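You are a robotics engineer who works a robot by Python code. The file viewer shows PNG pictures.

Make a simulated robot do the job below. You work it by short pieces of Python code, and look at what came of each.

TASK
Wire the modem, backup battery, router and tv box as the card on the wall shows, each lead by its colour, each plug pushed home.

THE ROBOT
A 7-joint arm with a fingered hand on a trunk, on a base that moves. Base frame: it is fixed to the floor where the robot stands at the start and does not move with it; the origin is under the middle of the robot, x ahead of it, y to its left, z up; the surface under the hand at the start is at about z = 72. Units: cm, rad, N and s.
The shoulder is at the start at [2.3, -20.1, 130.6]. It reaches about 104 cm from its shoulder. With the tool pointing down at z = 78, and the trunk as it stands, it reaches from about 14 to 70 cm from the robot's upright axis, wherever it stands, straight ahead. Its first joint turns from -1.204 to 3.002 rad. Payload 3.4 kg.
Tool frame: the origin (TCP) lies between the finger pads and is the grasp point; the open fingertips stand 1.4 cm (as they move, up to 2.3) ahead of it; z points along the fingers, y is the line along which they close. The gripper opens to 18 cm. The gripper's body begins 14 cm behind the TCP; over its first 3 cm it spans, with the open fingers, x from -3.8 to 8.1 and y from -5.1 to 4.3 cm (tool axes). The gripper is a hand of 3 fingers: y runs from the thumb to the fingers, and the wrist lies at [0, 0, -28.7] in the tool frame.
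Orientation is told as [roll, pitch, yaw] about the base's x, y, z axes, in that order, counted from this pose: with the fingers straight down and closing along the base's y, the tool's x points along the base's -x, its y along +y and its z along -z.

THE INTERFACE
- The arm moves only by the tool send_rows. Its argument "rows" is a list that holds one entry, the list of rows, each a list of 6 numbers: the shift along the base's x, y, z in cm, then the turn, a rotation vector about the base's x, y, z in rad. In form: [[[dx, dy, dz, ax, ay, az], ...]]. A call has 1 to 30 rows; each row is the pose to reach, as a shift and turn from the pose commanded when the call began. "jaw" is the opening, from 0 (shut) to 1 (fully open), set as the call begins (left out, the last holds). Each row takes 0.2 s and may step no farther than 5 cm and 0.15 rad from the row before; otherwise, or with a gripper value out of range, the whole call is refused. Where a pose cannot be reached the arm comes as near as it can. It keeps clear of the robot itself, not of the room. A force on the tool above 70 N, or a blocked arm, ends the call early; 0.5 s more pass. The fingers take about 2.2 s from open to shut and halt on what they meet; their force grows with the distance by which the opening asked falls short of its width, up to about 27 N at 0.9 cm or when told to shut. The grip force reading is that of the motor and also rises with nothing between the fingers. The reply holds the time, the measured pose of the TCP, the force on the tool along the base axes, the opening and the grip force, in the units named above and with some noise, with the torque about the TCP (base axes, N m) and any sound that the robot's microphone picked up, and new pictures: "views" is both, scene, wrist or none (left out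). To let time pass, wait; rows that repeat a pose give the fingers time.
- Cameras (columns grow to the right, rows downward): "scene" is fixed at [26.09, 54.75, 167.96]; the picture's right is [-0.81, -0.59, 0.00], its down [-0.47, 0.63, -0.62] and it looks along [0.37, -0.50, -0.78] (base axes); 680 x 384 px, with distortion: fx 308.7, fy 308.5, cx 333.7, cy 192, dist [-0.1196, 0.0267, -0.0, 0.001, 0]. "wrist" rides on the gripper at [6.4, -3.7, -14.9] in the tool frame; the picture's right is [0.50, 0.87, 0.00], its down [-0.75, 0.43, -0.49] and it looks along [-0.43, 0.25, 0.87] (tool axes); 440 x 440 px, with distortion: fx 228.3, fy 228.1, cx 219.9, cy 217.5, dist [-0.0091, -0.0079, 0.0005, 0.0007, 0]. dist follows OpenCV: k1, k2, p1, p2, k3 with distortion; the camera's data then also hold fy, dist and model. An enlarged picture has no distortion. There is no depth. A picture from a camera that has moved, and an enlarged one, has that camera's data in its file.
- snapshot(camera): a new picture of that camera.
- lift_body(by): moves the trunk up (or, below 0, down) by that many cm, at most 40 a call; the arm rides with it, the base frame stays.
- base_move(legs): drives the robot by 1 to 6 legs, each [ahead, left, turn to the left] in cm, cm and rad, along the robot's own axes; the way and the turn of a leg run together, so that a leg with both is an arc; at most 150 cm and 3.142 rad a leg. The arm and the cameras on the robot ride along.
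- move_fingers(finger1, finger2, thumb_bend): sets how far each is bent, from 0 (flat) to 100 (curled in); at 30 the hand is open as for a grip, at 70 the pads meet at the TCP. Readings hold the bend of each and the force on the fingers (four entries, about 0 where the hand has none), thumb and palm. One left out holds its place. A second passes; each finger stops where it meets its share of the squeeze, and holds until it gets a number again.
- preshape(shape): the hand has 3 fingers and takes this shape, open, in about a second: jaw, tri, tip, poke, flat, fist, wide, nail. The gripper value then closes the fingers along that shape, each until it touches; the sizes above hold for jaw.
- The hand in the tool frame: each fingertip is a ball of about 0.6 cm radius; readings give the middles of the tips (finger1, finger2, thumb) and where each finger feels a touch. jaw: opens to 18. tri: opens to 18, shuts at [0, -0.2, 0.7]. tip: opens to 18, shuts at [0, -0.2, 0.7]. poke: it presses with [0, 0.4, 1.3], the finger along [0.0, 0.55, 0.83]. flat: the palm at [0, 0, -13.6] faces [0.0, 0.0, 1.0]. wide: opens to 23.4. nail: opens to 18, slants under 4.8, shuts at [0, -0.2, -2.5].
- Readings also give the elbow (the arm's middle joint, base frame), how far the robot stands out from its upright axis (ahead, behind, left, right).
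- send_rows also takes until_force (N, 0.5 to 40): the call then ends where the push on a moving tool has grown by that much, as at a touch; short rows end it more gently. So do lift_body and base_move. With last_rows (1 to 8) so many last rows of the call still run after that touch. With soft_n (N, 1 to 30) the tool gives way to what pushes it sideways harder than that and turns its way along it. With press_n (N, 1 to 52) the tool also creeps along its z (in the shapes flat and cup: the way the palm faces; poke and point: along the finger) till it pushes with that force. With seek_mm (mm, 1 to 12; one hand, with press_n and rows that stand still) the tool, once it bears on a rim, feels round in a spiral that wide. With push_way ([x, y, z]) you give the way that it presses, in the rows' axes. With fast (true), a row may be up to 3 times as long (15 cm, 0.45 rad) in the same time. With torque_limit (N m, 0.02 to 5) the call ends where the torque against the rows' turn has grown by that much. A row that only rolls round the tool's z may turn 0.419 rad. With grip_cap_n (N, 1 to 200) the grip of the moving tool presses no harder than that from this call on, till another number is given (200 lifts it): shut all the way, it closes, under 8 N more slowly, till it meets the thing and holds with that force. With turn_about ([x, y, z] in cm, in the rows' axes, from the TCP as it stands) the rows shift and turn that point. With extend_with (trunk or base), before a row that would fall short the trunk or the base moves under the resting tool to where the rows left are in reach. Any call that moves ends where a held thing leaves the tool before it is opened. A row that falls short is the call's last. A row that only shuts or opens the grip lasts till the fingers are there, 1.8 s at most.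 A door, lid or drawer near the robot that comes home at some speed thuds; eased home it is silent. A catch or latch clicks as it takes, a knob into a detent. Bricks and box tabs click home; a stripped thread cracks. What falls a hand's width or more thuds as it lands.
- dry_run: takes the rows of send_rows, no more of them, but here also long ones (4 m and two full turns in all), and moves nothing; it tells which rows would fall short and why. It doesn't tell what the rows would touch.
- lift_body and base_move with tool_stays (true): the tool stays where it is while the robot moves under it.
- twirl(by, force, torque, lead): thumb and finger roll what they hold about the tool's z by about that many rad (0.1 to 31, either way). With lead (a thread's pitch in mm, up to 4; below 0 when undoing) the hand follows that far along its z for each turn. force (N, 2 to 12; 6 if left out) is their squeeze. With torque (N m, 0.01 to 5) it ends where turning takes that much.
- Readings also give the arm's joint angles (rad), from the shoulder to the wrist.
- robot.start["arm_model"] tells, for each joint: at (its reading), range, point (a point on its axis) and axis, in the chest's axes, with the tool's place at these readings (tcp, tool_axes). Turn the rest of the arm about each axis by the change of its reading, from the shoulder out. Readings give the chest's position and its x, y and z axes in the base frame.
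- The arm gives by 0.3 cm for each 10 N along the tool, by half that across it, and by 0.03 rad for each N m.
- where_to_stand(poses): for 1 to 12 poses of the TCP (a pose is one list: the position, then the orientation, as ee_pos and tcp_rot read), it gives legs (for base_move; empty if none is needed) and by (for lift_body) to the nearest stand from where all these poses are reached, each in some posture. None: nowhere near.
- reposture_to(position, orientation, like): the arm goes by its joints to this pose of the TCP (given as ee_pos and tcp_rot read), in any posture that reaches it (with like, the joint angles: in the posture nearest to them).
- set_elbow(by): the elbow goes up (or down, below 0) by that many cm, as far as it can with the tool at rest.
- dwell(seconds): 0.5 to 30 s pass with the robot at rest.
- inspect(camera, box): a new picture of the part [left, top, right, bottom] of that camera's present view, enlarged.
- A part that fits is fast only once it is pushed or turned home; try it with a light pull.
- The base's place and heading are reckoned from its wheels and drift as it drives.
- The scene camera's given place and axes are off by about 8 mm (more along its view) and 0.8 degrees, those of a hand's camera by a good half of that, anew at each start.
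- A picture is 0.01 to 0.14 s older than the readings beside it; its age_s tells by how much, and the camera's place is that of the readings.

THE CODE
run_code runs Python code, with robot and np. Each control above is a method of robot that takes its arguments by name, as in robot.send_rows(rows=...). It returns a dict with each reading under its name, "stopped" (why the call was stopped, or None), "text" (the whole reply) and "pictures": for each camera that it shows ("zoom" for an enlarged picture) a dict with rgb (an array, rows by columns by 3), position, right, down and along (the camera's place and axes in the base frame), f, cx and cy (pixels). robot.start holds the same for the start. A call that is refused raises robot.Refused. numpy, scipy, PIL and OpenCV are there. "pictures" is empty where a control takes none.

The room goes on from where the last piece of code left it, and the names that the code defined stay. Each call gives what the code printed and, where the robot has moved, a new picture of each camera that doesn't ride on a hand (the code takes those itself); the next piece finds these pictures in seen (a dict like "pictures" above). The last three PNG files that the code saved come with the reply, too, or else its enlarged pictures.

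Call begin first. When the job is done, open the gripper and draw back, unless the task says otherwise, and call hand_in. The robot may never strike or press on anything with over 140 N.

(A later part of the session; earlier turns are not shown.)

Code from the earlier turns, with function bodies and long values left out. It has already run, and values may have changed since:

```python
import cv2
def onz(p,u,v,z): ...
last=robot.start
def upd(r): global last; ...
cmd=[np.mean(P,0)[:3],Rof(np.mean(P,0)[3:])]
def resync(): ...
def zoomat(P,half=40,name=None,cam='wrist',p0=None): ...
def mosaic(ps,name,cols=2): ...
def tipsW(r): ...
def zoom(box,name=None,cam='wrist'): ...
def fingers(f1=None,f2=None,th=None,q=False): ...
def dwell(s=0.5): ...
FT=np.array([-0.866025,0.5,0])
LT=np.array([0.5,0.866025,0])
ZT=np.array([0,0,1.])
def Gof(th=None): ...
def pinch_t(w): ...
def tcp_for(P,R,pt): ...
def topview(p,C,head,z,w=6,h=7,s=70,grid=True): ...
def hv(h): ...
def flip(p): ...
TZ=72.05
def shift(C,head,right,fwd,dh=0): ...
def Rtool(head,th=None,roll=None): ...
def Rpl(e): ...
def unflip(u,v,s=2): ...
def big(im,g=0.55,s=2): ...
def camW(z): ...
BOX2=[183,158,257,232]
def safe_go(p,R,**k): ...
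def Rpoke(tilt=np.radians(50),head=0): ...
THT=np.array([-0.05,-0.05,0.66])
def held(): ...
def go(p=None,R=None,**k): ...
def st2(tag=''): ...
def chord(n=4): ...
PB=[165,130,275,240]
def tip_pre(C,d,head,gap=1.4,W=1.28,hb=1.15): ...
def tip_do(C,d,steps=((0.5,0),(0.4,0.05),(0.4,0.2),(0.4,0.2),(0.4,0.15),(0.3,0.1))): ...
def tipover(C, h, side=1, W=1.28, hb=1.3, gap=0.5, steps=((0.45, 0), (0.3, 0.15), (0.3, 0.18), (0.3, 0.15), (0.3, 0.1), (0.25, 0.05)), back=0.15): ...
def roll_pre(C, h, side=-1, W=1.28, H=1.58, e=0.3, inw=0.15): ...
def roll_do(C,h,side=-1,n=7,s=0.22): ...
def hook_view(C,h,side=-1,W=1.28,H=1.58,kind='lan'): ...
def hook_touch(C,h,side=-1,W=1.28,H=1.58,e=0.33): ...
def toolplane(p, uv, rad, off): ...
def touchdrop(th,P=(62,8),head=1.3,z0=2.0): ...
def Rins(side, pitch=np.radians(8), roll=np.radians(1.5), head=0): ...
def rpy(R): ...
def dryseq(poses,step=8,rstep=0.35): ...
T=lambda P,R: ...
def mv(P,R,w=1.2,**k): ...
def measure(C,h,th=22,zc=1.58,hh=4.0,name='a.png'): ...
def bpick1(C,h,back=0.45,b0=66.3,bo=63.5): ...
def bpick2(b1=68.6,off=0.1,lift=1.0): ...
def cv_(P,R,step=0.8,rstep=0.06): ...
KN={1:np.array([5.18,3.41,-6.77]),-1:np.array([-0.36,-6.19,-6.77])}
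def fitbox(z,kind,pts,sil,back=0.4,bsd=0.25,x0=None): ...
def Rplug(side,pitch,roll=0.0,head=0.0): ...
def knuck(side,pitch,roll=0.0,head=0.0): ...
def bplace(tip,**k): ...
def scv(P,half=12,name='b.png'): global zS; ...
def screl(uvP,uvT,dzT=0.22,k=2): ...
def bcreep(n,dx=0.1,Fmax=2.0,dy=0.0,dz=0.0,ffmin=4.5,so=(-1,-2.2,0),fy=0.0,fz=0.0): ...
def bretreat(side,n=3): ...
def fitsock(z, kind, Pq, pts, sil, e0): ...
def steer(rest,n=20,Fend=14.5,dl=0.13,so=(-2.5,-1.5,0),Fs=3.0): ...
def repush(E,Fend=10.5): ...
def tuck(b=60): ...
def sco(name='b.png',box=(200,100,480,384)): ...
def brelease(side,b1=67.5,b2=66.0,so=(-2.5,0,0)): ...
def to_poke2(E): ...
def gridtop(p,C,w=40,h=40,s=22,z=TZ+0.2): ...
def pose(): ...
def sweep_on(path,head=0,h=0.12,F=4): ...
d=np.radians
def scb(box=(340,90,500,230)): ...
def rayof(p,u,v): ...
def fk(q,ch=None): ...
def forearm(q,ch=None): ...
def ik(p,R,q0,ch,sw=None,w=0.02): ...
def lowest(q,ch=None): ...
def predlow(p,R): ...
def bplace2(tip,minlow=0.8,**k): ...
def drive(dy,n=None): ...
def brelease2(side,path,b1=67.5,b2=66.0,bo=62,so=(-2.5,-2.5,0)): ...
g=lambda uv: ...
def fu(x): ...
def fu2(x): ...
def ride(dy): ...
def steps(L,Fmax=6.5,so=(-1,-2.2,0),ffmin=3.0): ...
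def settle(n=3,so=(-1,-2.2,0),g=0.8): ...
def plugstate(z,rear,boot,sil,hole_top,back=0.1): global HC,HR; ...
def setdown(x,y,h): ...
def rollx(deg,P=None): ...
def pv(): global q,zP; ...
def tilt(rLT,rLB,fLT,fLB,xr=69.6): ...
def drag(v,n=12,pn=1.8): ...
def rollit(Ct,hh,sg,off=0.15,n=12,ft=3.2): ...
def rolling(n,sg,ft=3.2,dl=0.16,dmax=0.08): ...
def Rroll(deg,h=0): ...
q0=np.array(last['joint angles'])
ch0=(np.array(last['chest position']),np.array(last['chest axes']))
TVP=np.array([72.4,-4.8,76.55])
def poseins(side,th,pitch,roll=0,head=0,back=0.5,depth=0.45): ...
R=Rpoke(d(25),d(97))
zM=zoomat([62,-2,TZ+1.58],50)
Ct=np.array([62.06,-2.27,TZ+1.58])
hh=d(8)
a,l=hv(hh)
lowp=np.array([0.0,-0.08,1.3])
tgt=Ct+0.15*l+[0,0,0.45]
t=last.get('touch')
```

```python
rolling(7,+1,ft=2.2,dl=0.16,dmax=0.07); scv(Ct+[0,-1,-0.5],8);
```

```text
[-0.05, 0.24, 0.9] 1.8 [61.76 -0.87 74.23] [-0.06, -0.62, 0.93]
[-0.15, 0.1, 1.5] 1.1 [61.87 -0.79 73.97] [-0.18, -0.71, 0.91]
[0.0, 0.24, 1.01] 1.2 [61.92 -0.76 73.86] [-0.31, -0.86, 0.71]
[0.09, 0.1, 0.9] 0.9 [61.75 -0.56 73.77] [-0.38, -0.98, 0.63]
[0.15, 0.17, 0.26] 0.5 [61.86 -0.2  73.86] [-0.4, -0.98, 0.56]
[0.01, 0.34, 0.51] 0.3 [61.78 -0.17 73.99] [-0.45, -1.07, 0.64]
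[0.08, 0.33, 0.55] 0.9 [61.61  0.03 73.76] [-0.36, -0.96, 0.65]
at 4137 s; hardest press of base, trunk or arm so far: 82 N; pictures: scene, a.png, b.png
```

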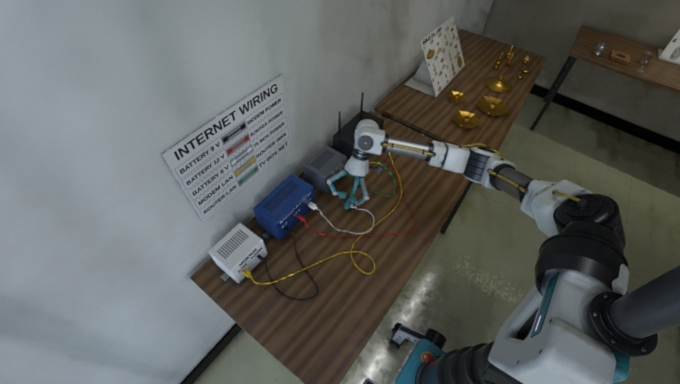

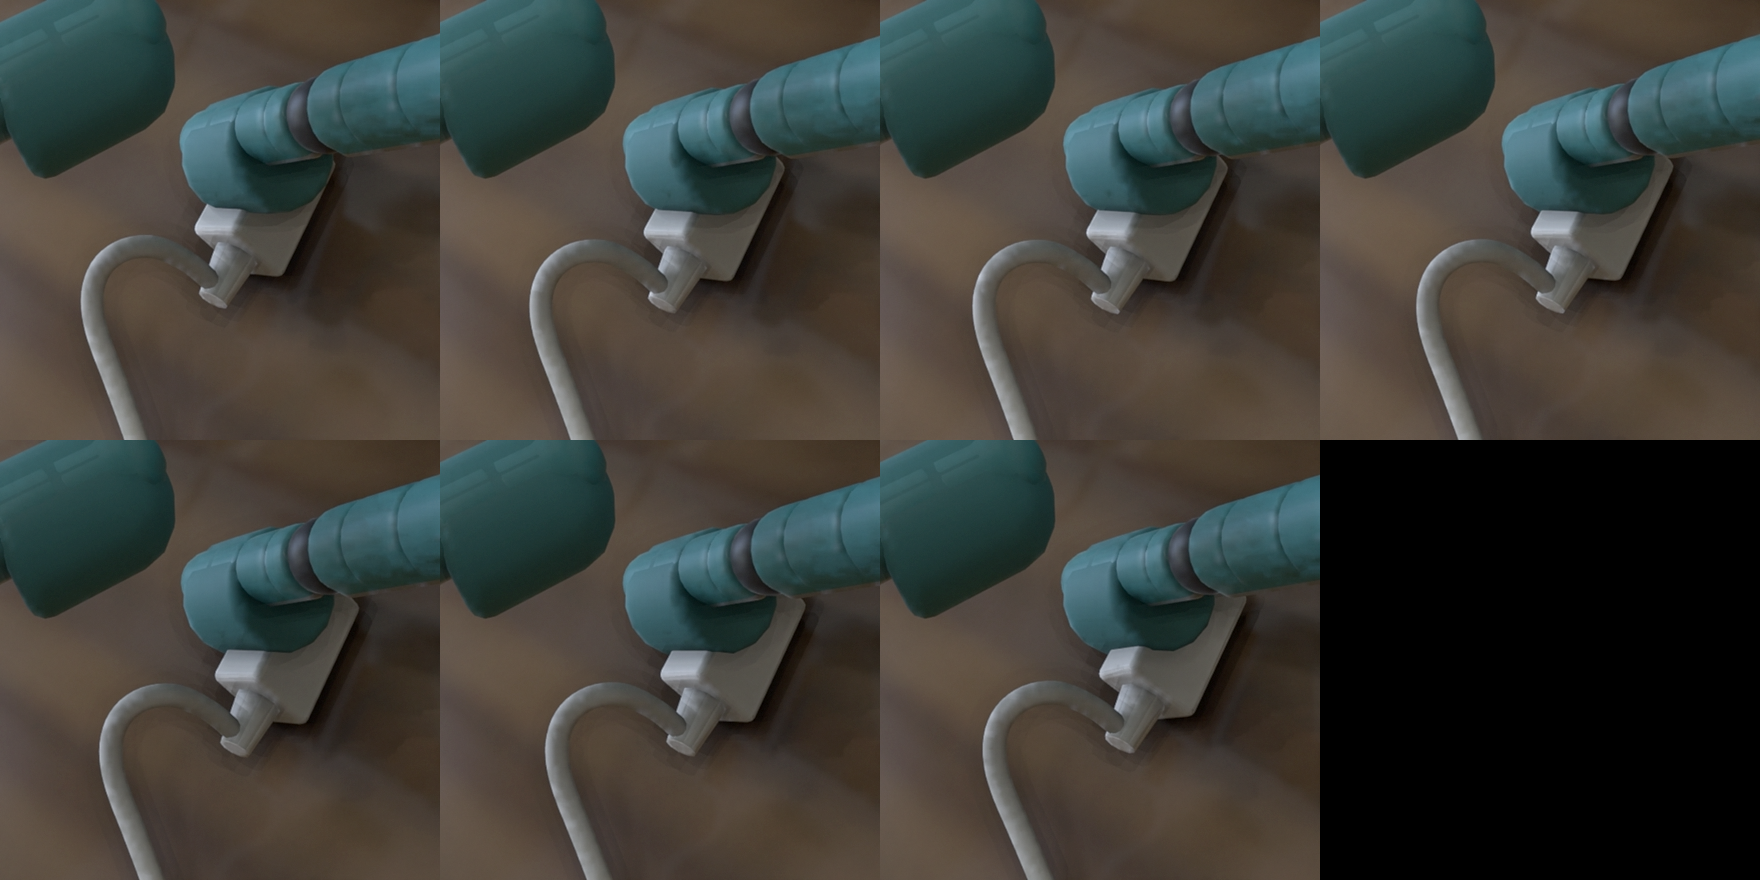

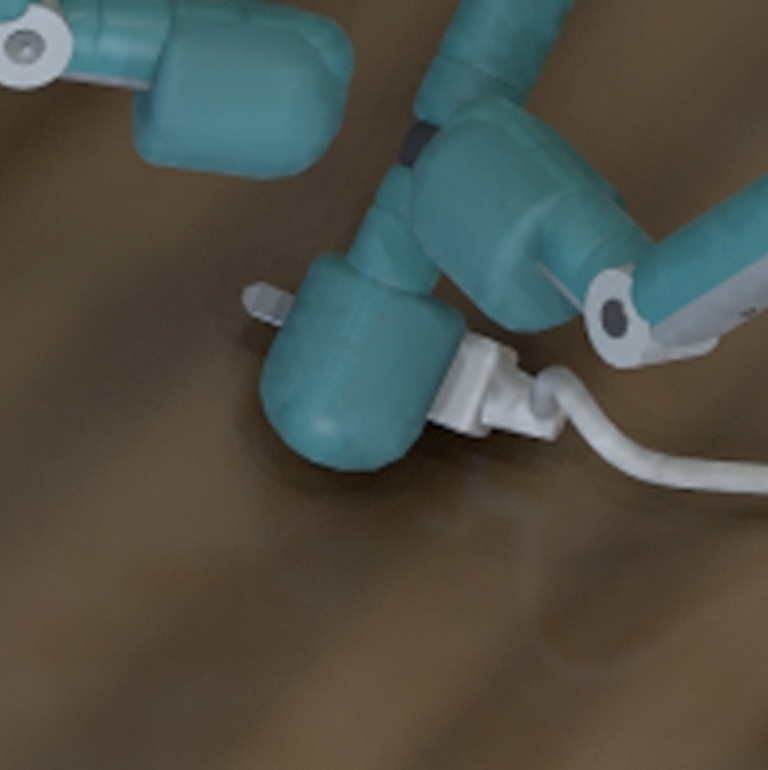

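```python
ims=[]
for i in range(8):
    go(cmd[0]+0.02*l+[0,0,-0.08],step=0.1,quiet=True,until_force=6); dwell(); t=last.get('touch')
    print(last['mean force'],last['finger forces'][4],tipsW(last)[2],t and t[-1]); ims.append(big(zoom(PB)['rgb'],0.8,1))
    if not 0.15<last['finger forces'][4]<3.5: break
mosaic(ims,'a.png',4); scv(Ct+[0,-1,-0.5],8);
```

```text
[-0.8, 0.86, 1.53] 1.6 [61.71  0.03 73.71] [-0.29, -0.99, 0.51]
[-0.33, 0.54, 1.68] 2.1 [61.71  0.03 73.72] [-0.23, -0.99, 0.59]
[-0.38, 0.36, 0.78] 0.1 [61.74 -0.07 73.39] None
at 4141 s; hardest press of base, trunk or arm so far: 82 N; pictures: scene, a.png, b.png
```

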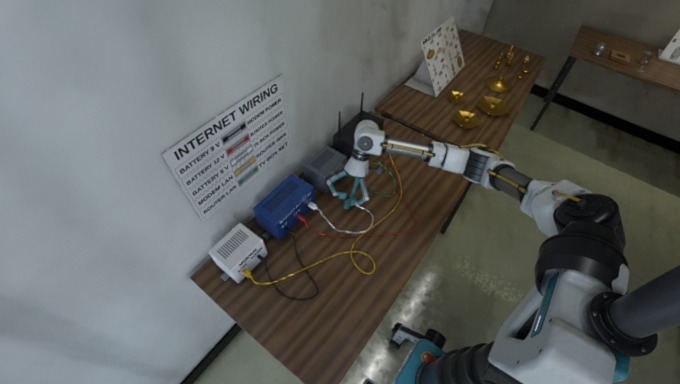

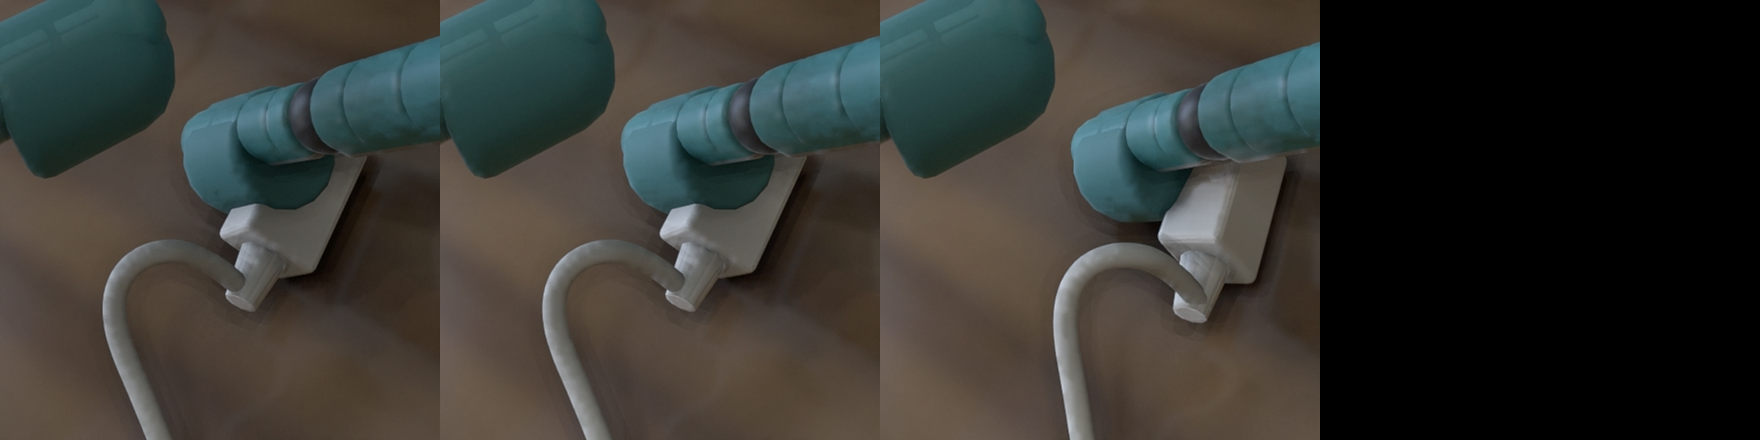

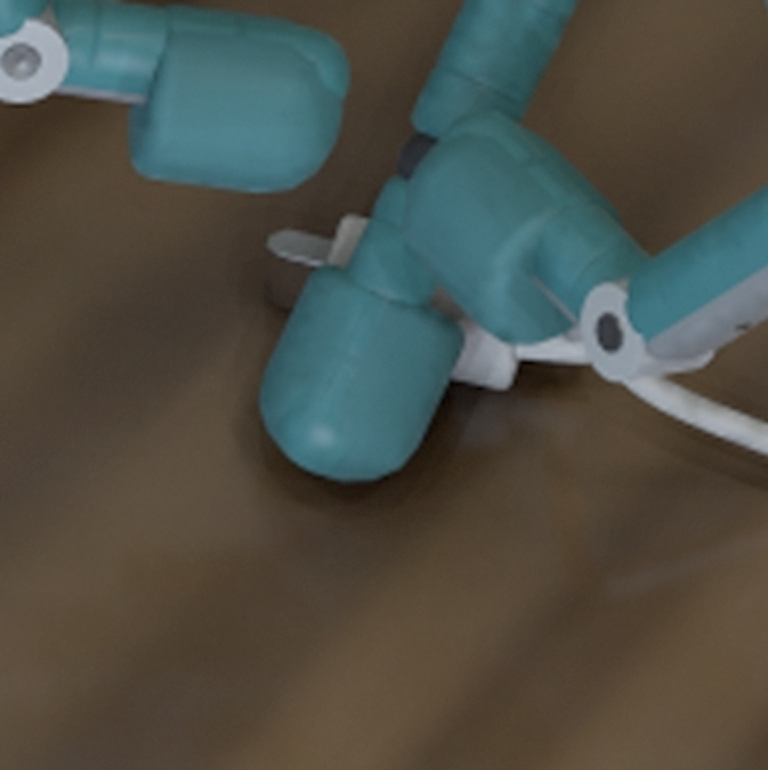

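```python
go(cmd[0]+[0,0.4,0.3],step=0.2,quiet=True,until_force=4); go(cmd[0]+[0,0.2,3],step=0.4,quiet=True,until_force=4); dwell(); resync()
safe_go(np.array([62.5,-5,77.0])-cmd[1]@THT,cmd[1],step=0.6,quiet=True,until_force=4); dwell(); resync(); dwell()
zM=zoomat([62,-2,TZ+1.58],50); mosaic([flip(zM),topview(zM,[62,-2],0,TZ+1.58)],'a.png'); scv([61,-4.2,73],8);
```

```text
at 4148 s; hardest press of base, trunk or arm so far: 82 N; pictures: scene, a.png, b.png
```

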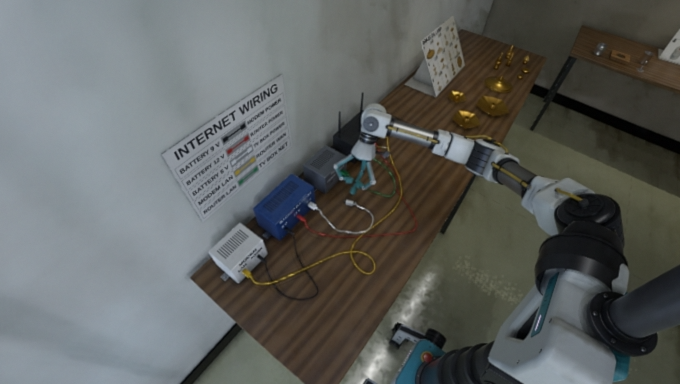

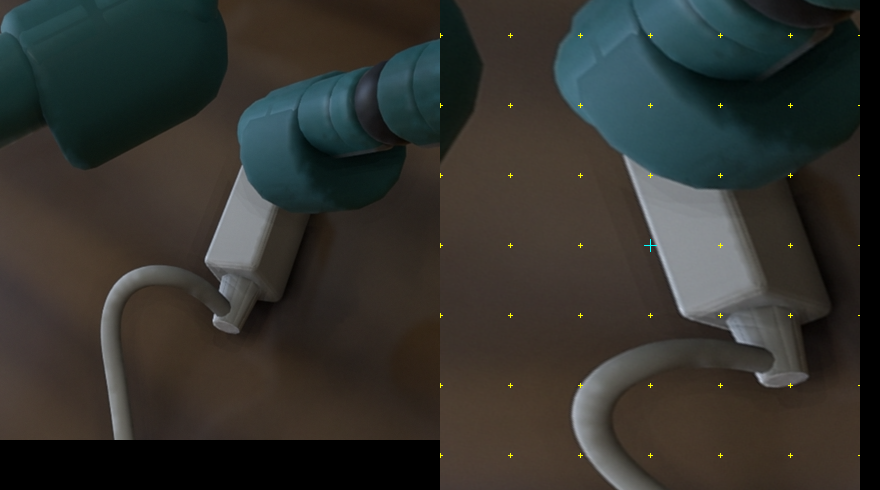

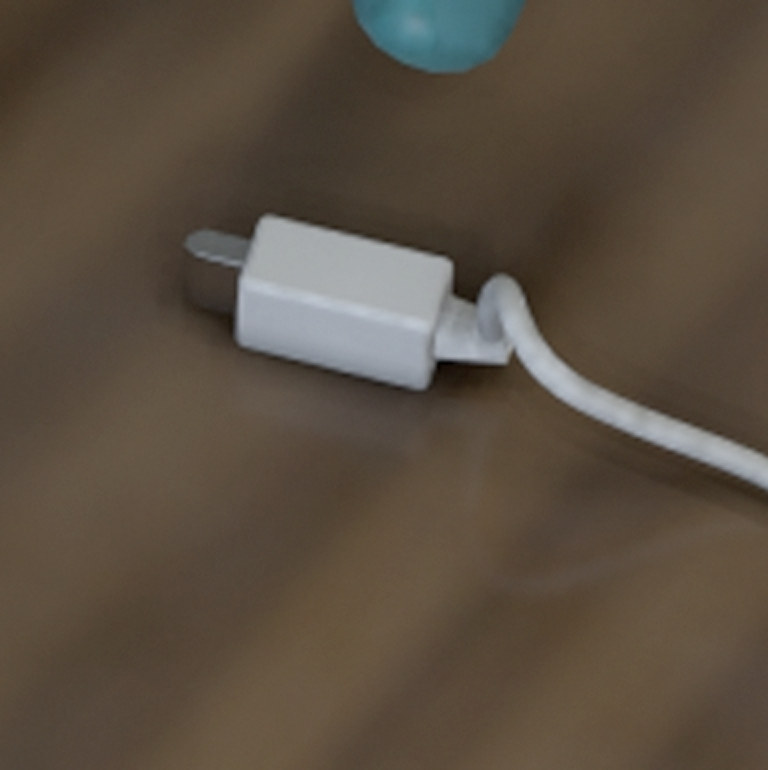

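```python
def stroke(Ct,hh,sg=1,off=0.12,fz=3.5,L=2.6,n=4):
    a,l=hv(hh); lowp=np.array([0.0,-0.0,1.35]); R=Rpoke(d(25),hh+sg*np.pi/2)
    tgt=Ct+sg*off*l+[0,0,0.4]; safe_go(tgt+[0,0,1]-R@lowp,R,step=0.4,quiet=True,until_force=3); dwell(); go(tgt-R@lowp,step=0.2,quiet=True,until_force=3); dwell()
    for i in range(18):
        go(cmd[0]-[0,0,0.05],quiet=True); dwell()
        if last['finger forces'][4]>fz: break
    t=last.get('touch'); print(last['mean force'],t,tipsW(last)[2])
    if not(t and t[-1] is not None): return
    W_=cmd[0]+cmd[1]@np.array(t[-1]); print('rel',(W_-Ct)@a,(W_-Ct)@l)
    rows=[list(map(float,np.r_[sg*l*L*k/n+[0,0,-0.03 if k<n else 0.4],0,0,0])) for k in range(1,n+1)]; rows.append(list(map(float,np.r_[sg*l*(L+0.6)+[0,0,1.5],0,0,0])))
    r=upd(robot.send_rows(rows=[rows])); print(r['stopped'],r.get('heard')); dwell(); resync()
    go(cmd[0]+[0,0,1.5],step=0.5,quiet=True); dwell()
Ct=np.array([62.45,-2.6,TZ+1.58]); stroke(Ct,d(20))
z=zoomat(Ct,60); mosaic([big(z['rgb'],0.8),cv2.resize(scv(Ct+[-0.5,-1.5,-0.7],9,None),(880,880))],'a.png')
```

```text
[-0.35, -0.12, 3.24] [None, None, [-0.02, -0.04, 1.37]] [62.6  -2.73 74.15]
rel 0.019999999999999737 0.09220005375334808
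None None
at 4165 s; hardest press of base, trunk or arm so far: 82 N; pictures: scene, a.png
```

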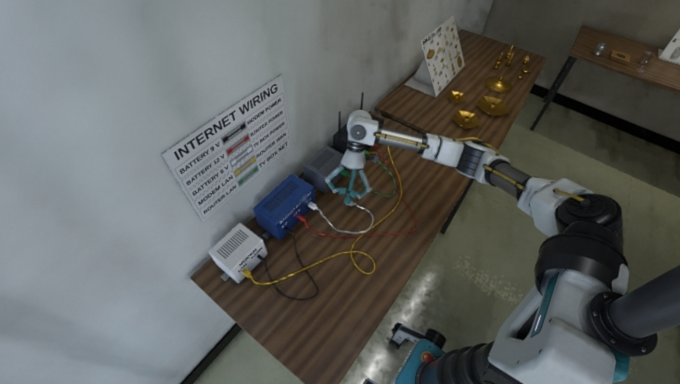

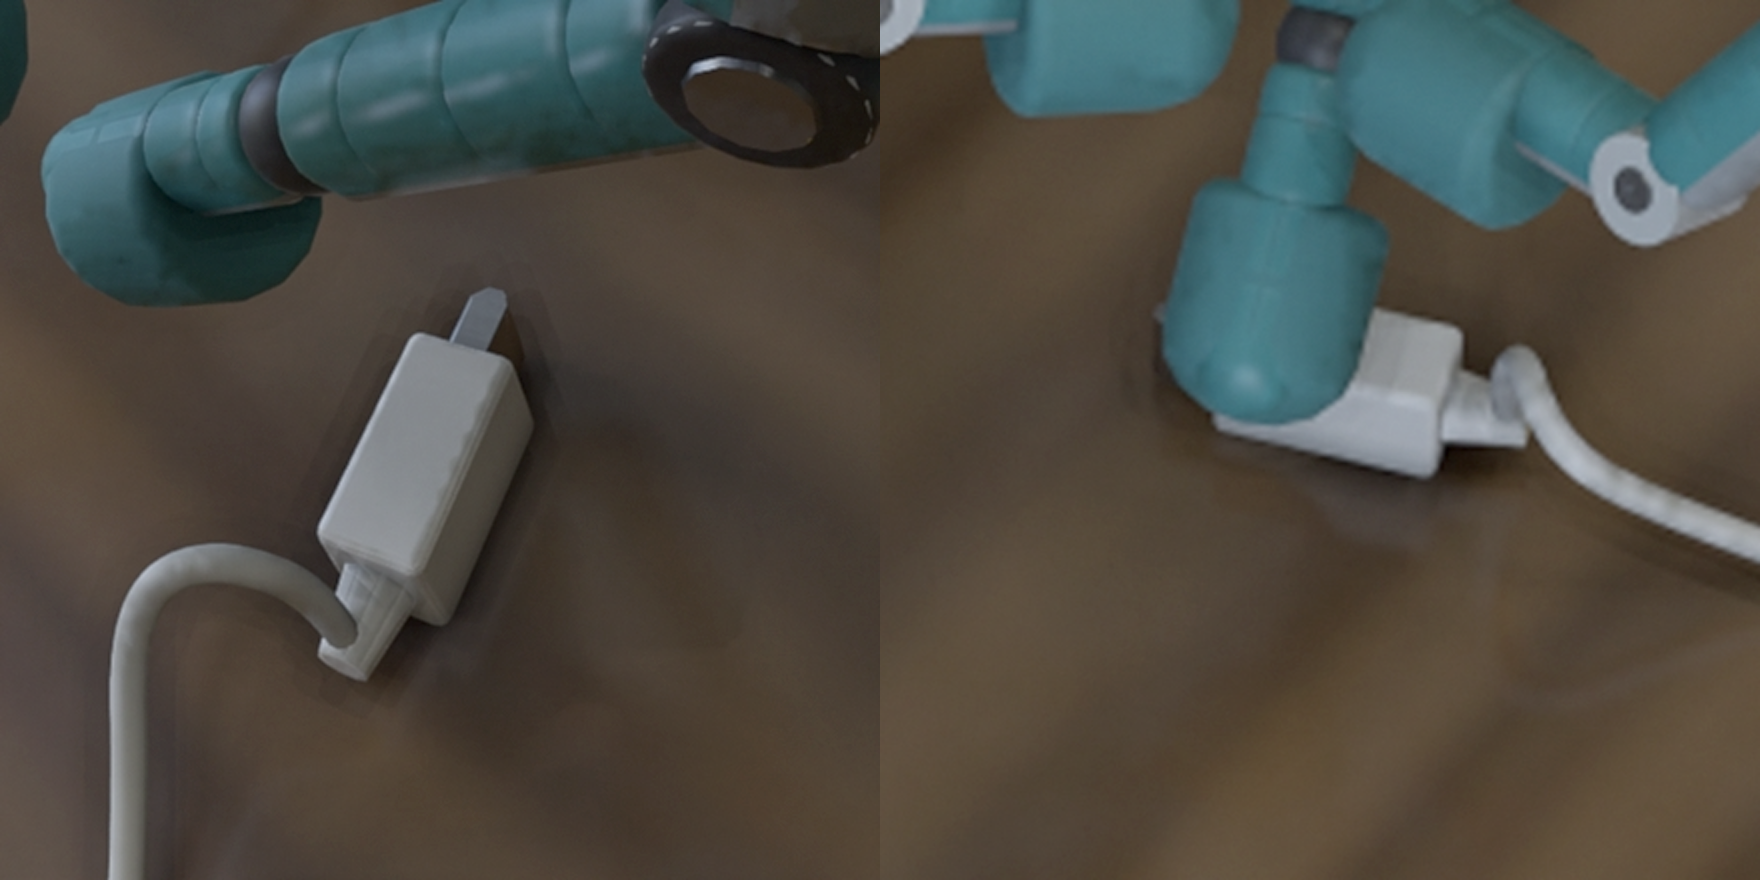

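```python
q=camW(z); cs=np.array([onz(q,*unflip(u,v),TZ+1.58) for u,v in [(413,333),(512,359),(415,574),(317,532)]]); Ct=cs.mean(0); ax=cs[0]+cs[1]-cs[2]-cs[3]; hh=np.arctan2(ax[1],ax[0]); print(Ct,np.degrees(hh))
def stroke2(Ct,hh,sg,R,off=0.12,fz=4.0,L=2.0,n=2,dz=-0.05):
    a,l=hv(hh); lowp=np.array([0.0,-0.0,1.35])
    tgt=Ct+sg*off*l+[0,0,0.4]; safe_go(tgt+[0,0,1]-R@lowp,R,step=0.4,quiet=True,until_force=3); dwell(); go(tgt-R@lowp,step=0.2,quiet=True,until_force=3); dwell()
    for i in range(18):
        go(cmd[0]-[0,0,0.05],quiet=True); dwell()
        if last['finger forces'][4]>fz: break
    t=last.get('touch'); print(last['mean force'],t,tipsW(last)[2])
    if not(t and t[-1] is not None): return
    W_=cmd[0]+cmd[1]@np.array(t[-1]); print('rel',(W_-Ct)@a,(W_-Ct)@l)
    rows=[list(map(float,np.r_[sg*l*L*k/n+[0,0,dz*k],0,0,0])) for k in range(1,n+1)]; rows.append(list(map(float,np.r_[sg*l*(L+1.2)+[0,0,1.0],0,0,0])))
    r=upd(robot.send_rows(rows=[rows])); print(r['stopped'],r.get('heard')); dwell(); resync()
    go(cmd[0]+[0,0,1.5],step=0.5,quiet=True); dwell()
stroke2(Ct,hh,-1,cmd[1].copy(),off=0.15)
z=zoomat(Ct,60); mosaic([big(z['rgb'],0.8),cv2.resize(scv(Ct+[-0.5,-2.5,-0.7],9,None),(880,880))],'a.png')
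```

```text
[62.31 -2.77 73.63] 21.082768479422242
[-0.66, 0.3, 4.72] [None, None, [0.04, -0.06, 1.39]] [62.37 -3.   74.34]
rel -0.04070379501175037 -0.18672896305270675
None None
at 4184 s; hardest press of base, trunk or arm so far: 82 N; pictures: scene, a.png
```

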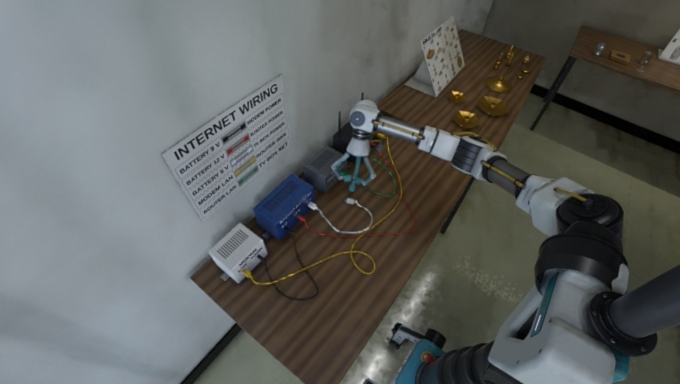

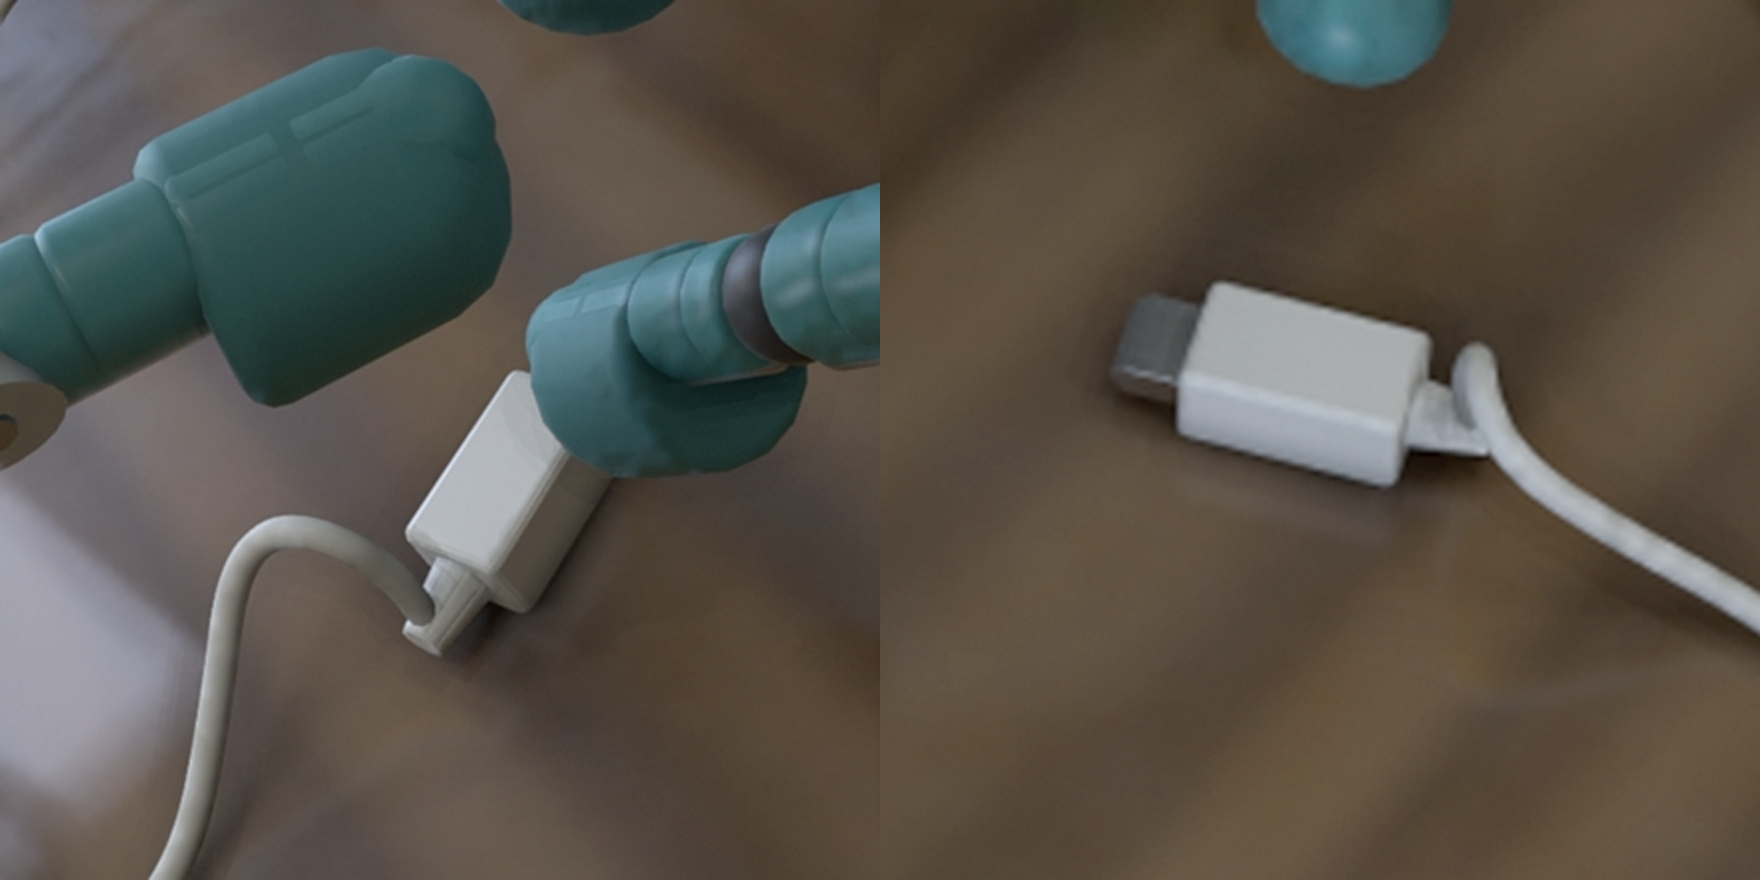

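```python
go(cmd[0]+[-1,0,2],step=0.6,quiet=True); dwell(); resync(); tuck(60)
CF=np.array([62.3,-3.3,TZ]); hh=d(20); zM=measure(CF,hh,th=22,zc=1.28)
R_=Rtool(hh,d(51)); print(predlow(tcp_for(CF+[0,0,0.8],R_,pinch_t(1.5)),R_),last['joint angles'])
```

```text
[[2.47, 1.47, 0.73], [-1.39, 0.73, -4.56], [0.04, -3.04, 0.83]]
(np.float64(13.3), np.float64(1.95), np.float64(0.0)) [0.723, 0.895, -0.86, 1.902, 0.895, -1.328, -0.602]
at 4194 s; hardest press of base, trunk or arm so far: 82 N; pictures: scene, a.png
```

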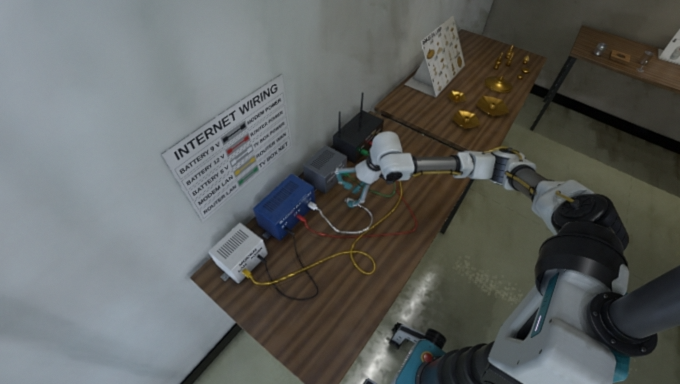

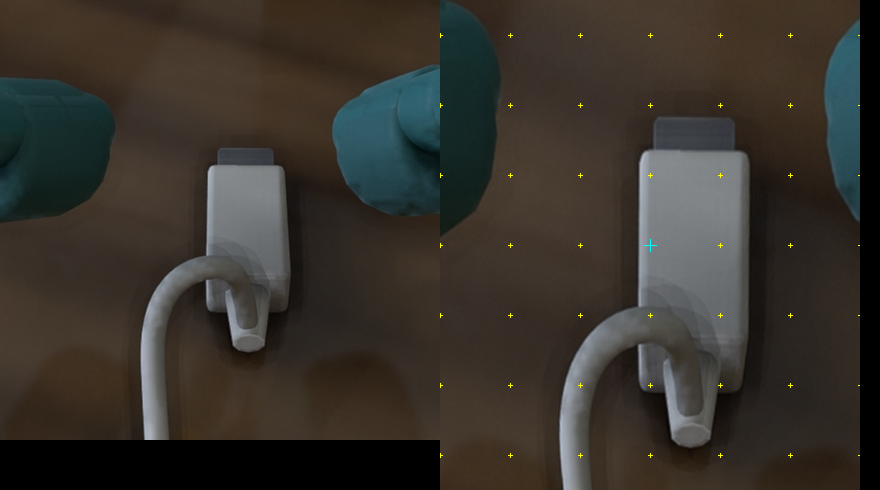

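```python
CF,hh=shift(CF,hh,0.63,-0.02); TH=d(51); print(CF)
bpick1(CF,hh,back=0.4,b0=66.0,bo=63.5); print(lowest(last['joint angles']),last['joint angles'])
```

```text
[62.5  -3.9  72.05]
down z 74.67 F [0.13, -0.53, -0.36] ff 0.0 0.1 tipz [73.34 73.33] q None tips [1.92, 1.09, 0.72] [-0.03, -2.2, 0.81]
near z 74.69 F [0.03, -0.06, 0.09] ff 0.0 0.1 tipz [73.66 73.56] q None tips [1.26, 0.77, 0.76] [0.01, -1.64, 0.78]
13.1 [0.182, 0.991, -0.661, 1.955, 0.339, -0.583, -0.414]
at 4202 s; hardest press of base, trunk or arm so far: 82 N; pictures: scene, a.png
```

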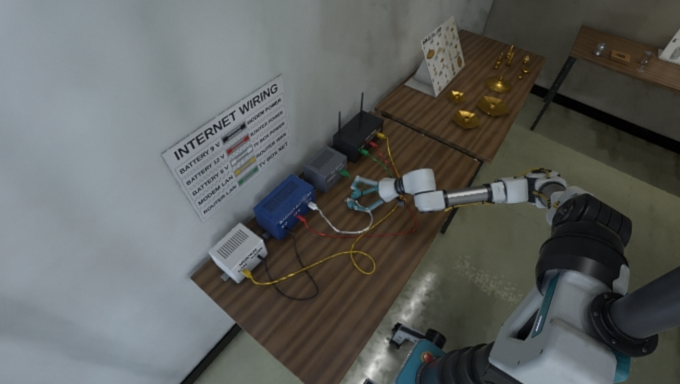

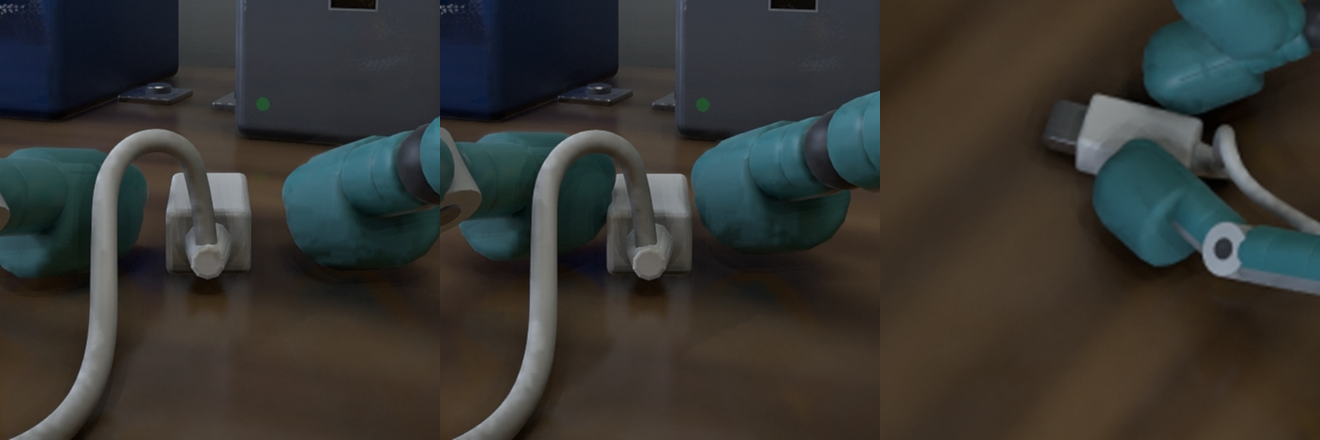

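```python
a,l=hv(hh); go(cmd[0]+0.12*l,quiet=True); fingers(65.6,None,65.7,q=True); dwell(); st2()
go(cmd[0]-[0,0,0.45],step=0.15,quiet=True,until_force=3); dwell(); st2()
for i in range(10):
    if tipsW(last)[[0,2],2].min()<72.76 or max(last['finger forces'])>0.4 or last['mean force'][2]>0.9: break
    go(cmd[0]-[0,0,0.05],quiet=True); dwell(); st2(str(i))
print(last.get('touch'))
z=zoom(BOX2); mosaic([big(z['rgb'],0.8),cv2.resize(scv(cmd[0]+[0,-2.2,-1],8,None),(880,880))],'a.png')
```

```text
z 74.67 F [0.02, 0.14, 0.2] ff 0.1 0.0 tipz [73.58 73.44] q None tips [1.52, 0.93, 0.68] [0.02, -1.84, 0.8]
 z 74.16 F [-0.24, -0.22, 0.27] ff 0.0 0.0 tipz [73.07 72.93] q None tips [1.52, 0.93, 0.68] [0.02, -1.84, 0.8]
0 z 74.12 F [0.08, -0.21, 0.31] ff 0.1 0.1 tipz [73.03 72.89] q None tips [1.52, 0.93, 0.68] [0.02, -1.84, 0.8]
1 z 74.14 F [0.2, 0.27, 0.1] ff 0.0 0.0 tipz [73.05 72.91] q None tips [1.52, 0.93, 0.68] [0.02, -1.84, 0.8]
2 z 74.13 F [0.13, 0.22, 0.17] ff 0.0 0.0 tipz [73.04 72.9 ] q None tips [1.52, 0.93, 0.68] [0.02, -1.84, 0.8]
3 z 74.08 F [0.04, 0.29, -0.08] ff 0.0 0.0 tipz [72.99 72.85] q None tips [1.52, 0.93, 0.68] [0.02, -1.84, 0.8]
4 z 74.08 F [-0.03, 0.01, -0.2] ff 0.0 0.0 tipz [72.99 72.85] q None tips [1.52, 0.93, 0.68] [0.02, -1.84, 0.8]
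5 z 73.8 F [0.04, -0.71, 0.38] ff 0.1 0.4 tipz [72.71 72.77] q None tips [1.52, 0.93, 0.68] [-0.05, -1.85, 0.55]
None
at 4210 s; hardest press of base, trunk or arm so far: 82 N; pictures: scene, a.png
```

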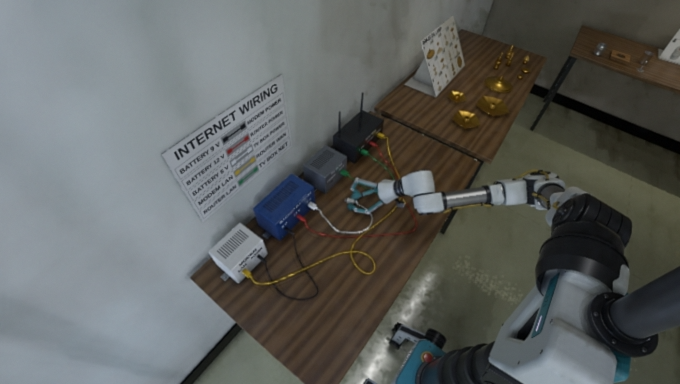

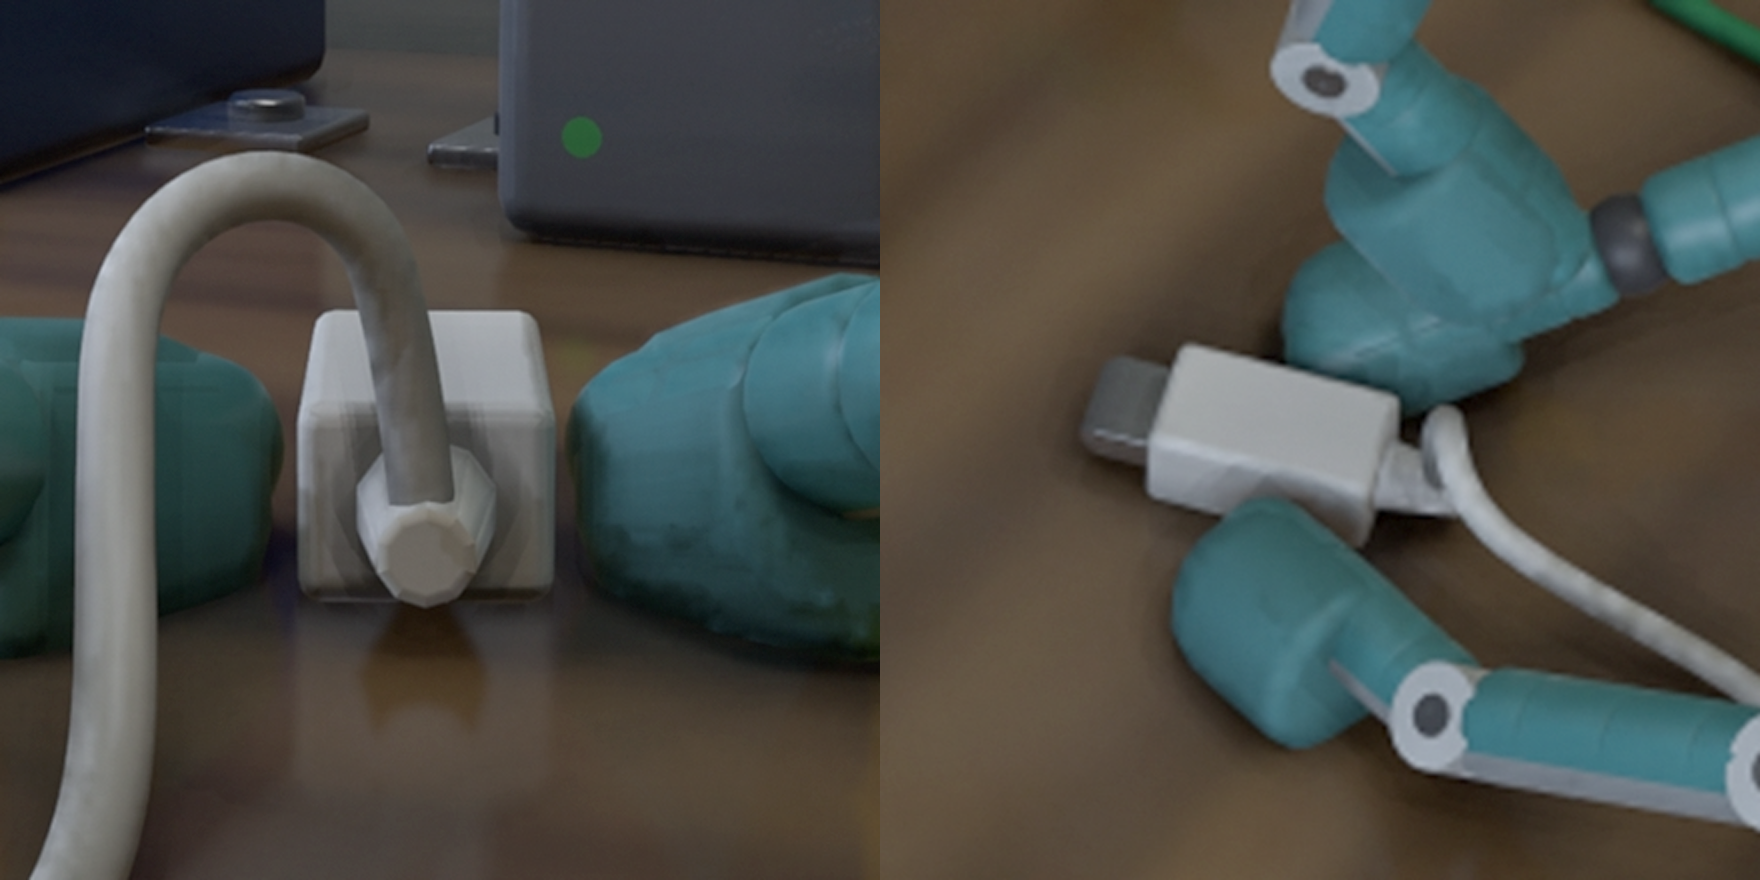

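```python
for i in range(4):
    go(cmd[0]+[0,0,0.03],quiet=True); dwell()
    if max(last['finger forces'])<0.25: break
st2('free'); fingers(67.9,None,67.95); dwell(); st2('shut')
if held(): go(cmd[0]+[0,0,1.5],step=0.25,quiet=True); dwell(1); st2('up'); print(last.get('touch'))
zH=zoom(BOX2); mosaic([big(zH['rgb'],0.8),cv2.resize(scv(cmd[0]+[0,-2.2,-1],8,None),(880,880))],'a.png')
```

```text
free z 73.88 F [-0.04, 0.31, 0.19] ff 0.1 0.0 tipz [72.79 72.74] q None tips [1.52, 0.93, 0.68] [0.06, -1.69, 0.71]
tips [[1.14, 0.82, 0.84], [-1.39, 0.73, -4.56], [0.05, -1.44, 0.76]] bend [66.0, 74.0, 67.0] ff [5.6, 0.1, 0.0, 0.1, 5.6, 0.0] F [0.6, 0.3, 0.2] None
shut z 73.88 F [-0.15, 0.11, -0.18] ff 6.2 6.0 tipz [72.97 72.96] q 0.03 tips [1.09, 0.66, 0.69] [-0.05, -1.4, 0.66]
up z 75.38 F [-0.31, -0.17, -0.29] ff 6.2 6.1 tipz [74.47 74.46] q 0.05 tips [1.09, 0.66, 0.69] [-0.05, -1.4, 0.66]
[[0.91, 0.31, 0.71], None, [0.17, -1.07, 0.74]]
at 4217 s; hardest press of base, trunk or arm so far: 82 N; pictures: scene, a.png
```

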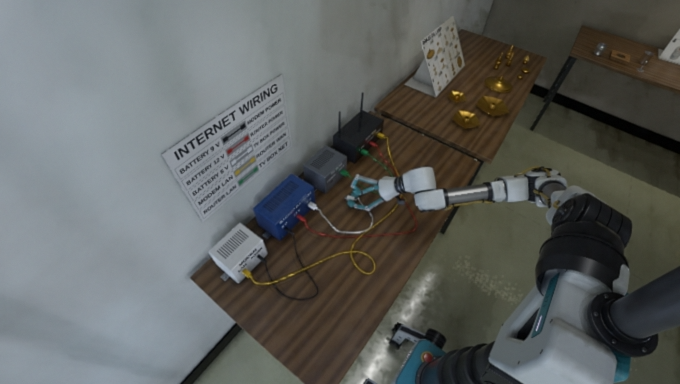

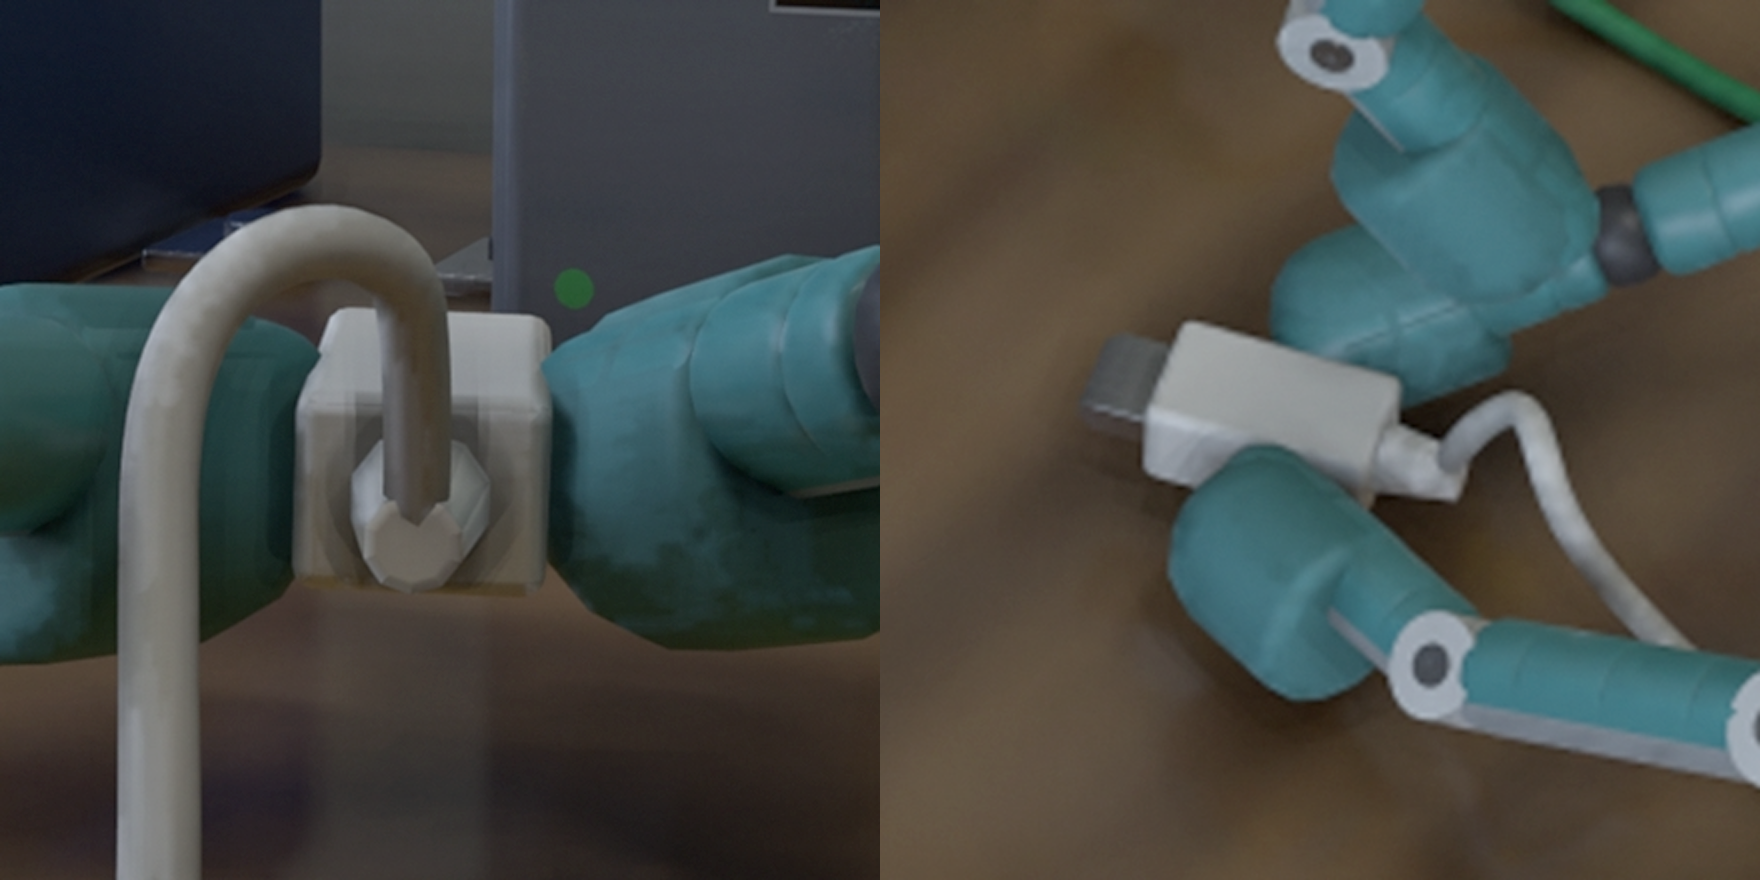

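```python
def regrip(b=68.0,b0=65.75,zt=72.8):
    go(cmd[0]+[0,0,73.45-tipsW(last)[[0,2],2].min()],step=0.25,quiet=True); dwell()
    for i in range(8):
        if tipsW(last)[[0,2],2].min()<73.2 or last['mean force'][2]>0.8: break
        go(cmd[0]-[0,0,0.06],quiet=True); dwell()
    st2('low'); fingers(b0,None,b0+0.1,q=True); dwell(); resync(); st2('open')
    for i in range(8):
        if tipsW(last)[[0,2],2].min()<zt or max(last['finger forces'])>0.35 or last['mean force'][2]>0.9: break
        go(cmd[0]-[0,0,0.04],quiet=True); dwell()
    for i in range(4):
        if max(last['finger forces'])<0.25: break
        go(cmd[0]+[0,0,0.03],quiet=True); dwell()
    st2('ready'); im=big(zoom(BOX2)['rgb'],0.8)
    fingers(b,None,b+0.05); dwell(); st2('shut')
    if held(): go(cmd[0]+[0,0,1.5],step=0.25,quiet=True); dwell(1); st2('up'); print(last.get('touch'),last['bend'])
    z=zoom(BOX2); mosaic([im,big(z['rgb'],0.8)],'a.png'); return z
zH=regrip()
```

```text
low z 74.04 F [-0.06, 0.39, 0.42] ff 6.1 6.0 tipz [73.13 73.12] q -0.01 tips [1.09, 0.66, 0.69] [-0.05, -1.4, 0.66]
open z 74.12 F [-0.1, -0.03, 0.03] ff 0.0 0.0 tipz [73.06 73.04] q None tips [1.46, 0.9, 0.67] [-0.05, -1.72, 0.72]
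ready z 73.86 F [-0.16, 0.23, -0.35] ff 0.1 0.1 tipz [72.8  72.78] q None tips [1.46, 0.9, 0.67] [-0.05, -1.72, 0.72]
tips [[1.01, 0.91, 0.89], [-1.39, 0.73, -4.56], [0.06, -1.17, 0.8]] bend [66.0, 74.0, 68.0] ff [11.3, 0.0, 0.0, 0.0, 11.1, 0.1] F [-0.1, -0.2, -0.5] None
shut z 73.87 F [0.23, 0.08, -0.16] ff 11.8 11.9 tipz [72.78 73.07] q 0.07 tips [1.34, 0.84, 0.81] [-0.05, -1.11, 0.65]
up z 75.37 F [0.01, 0.03, 0.03] ff 12.0 11.9 tipz [73.89 74.57] q -0.0 tips [1.6, 0.66, 1.04] [-0.05, -1.11, 0.65]
[[1.33, 0.29, 0.91], None, [0.19, -0.74, 0.81]] [65.0, 74.0, 67.0]
at 4233 s; hardest press of base, trunk or arm so far: 82 N; pictures: scene, a.png
```

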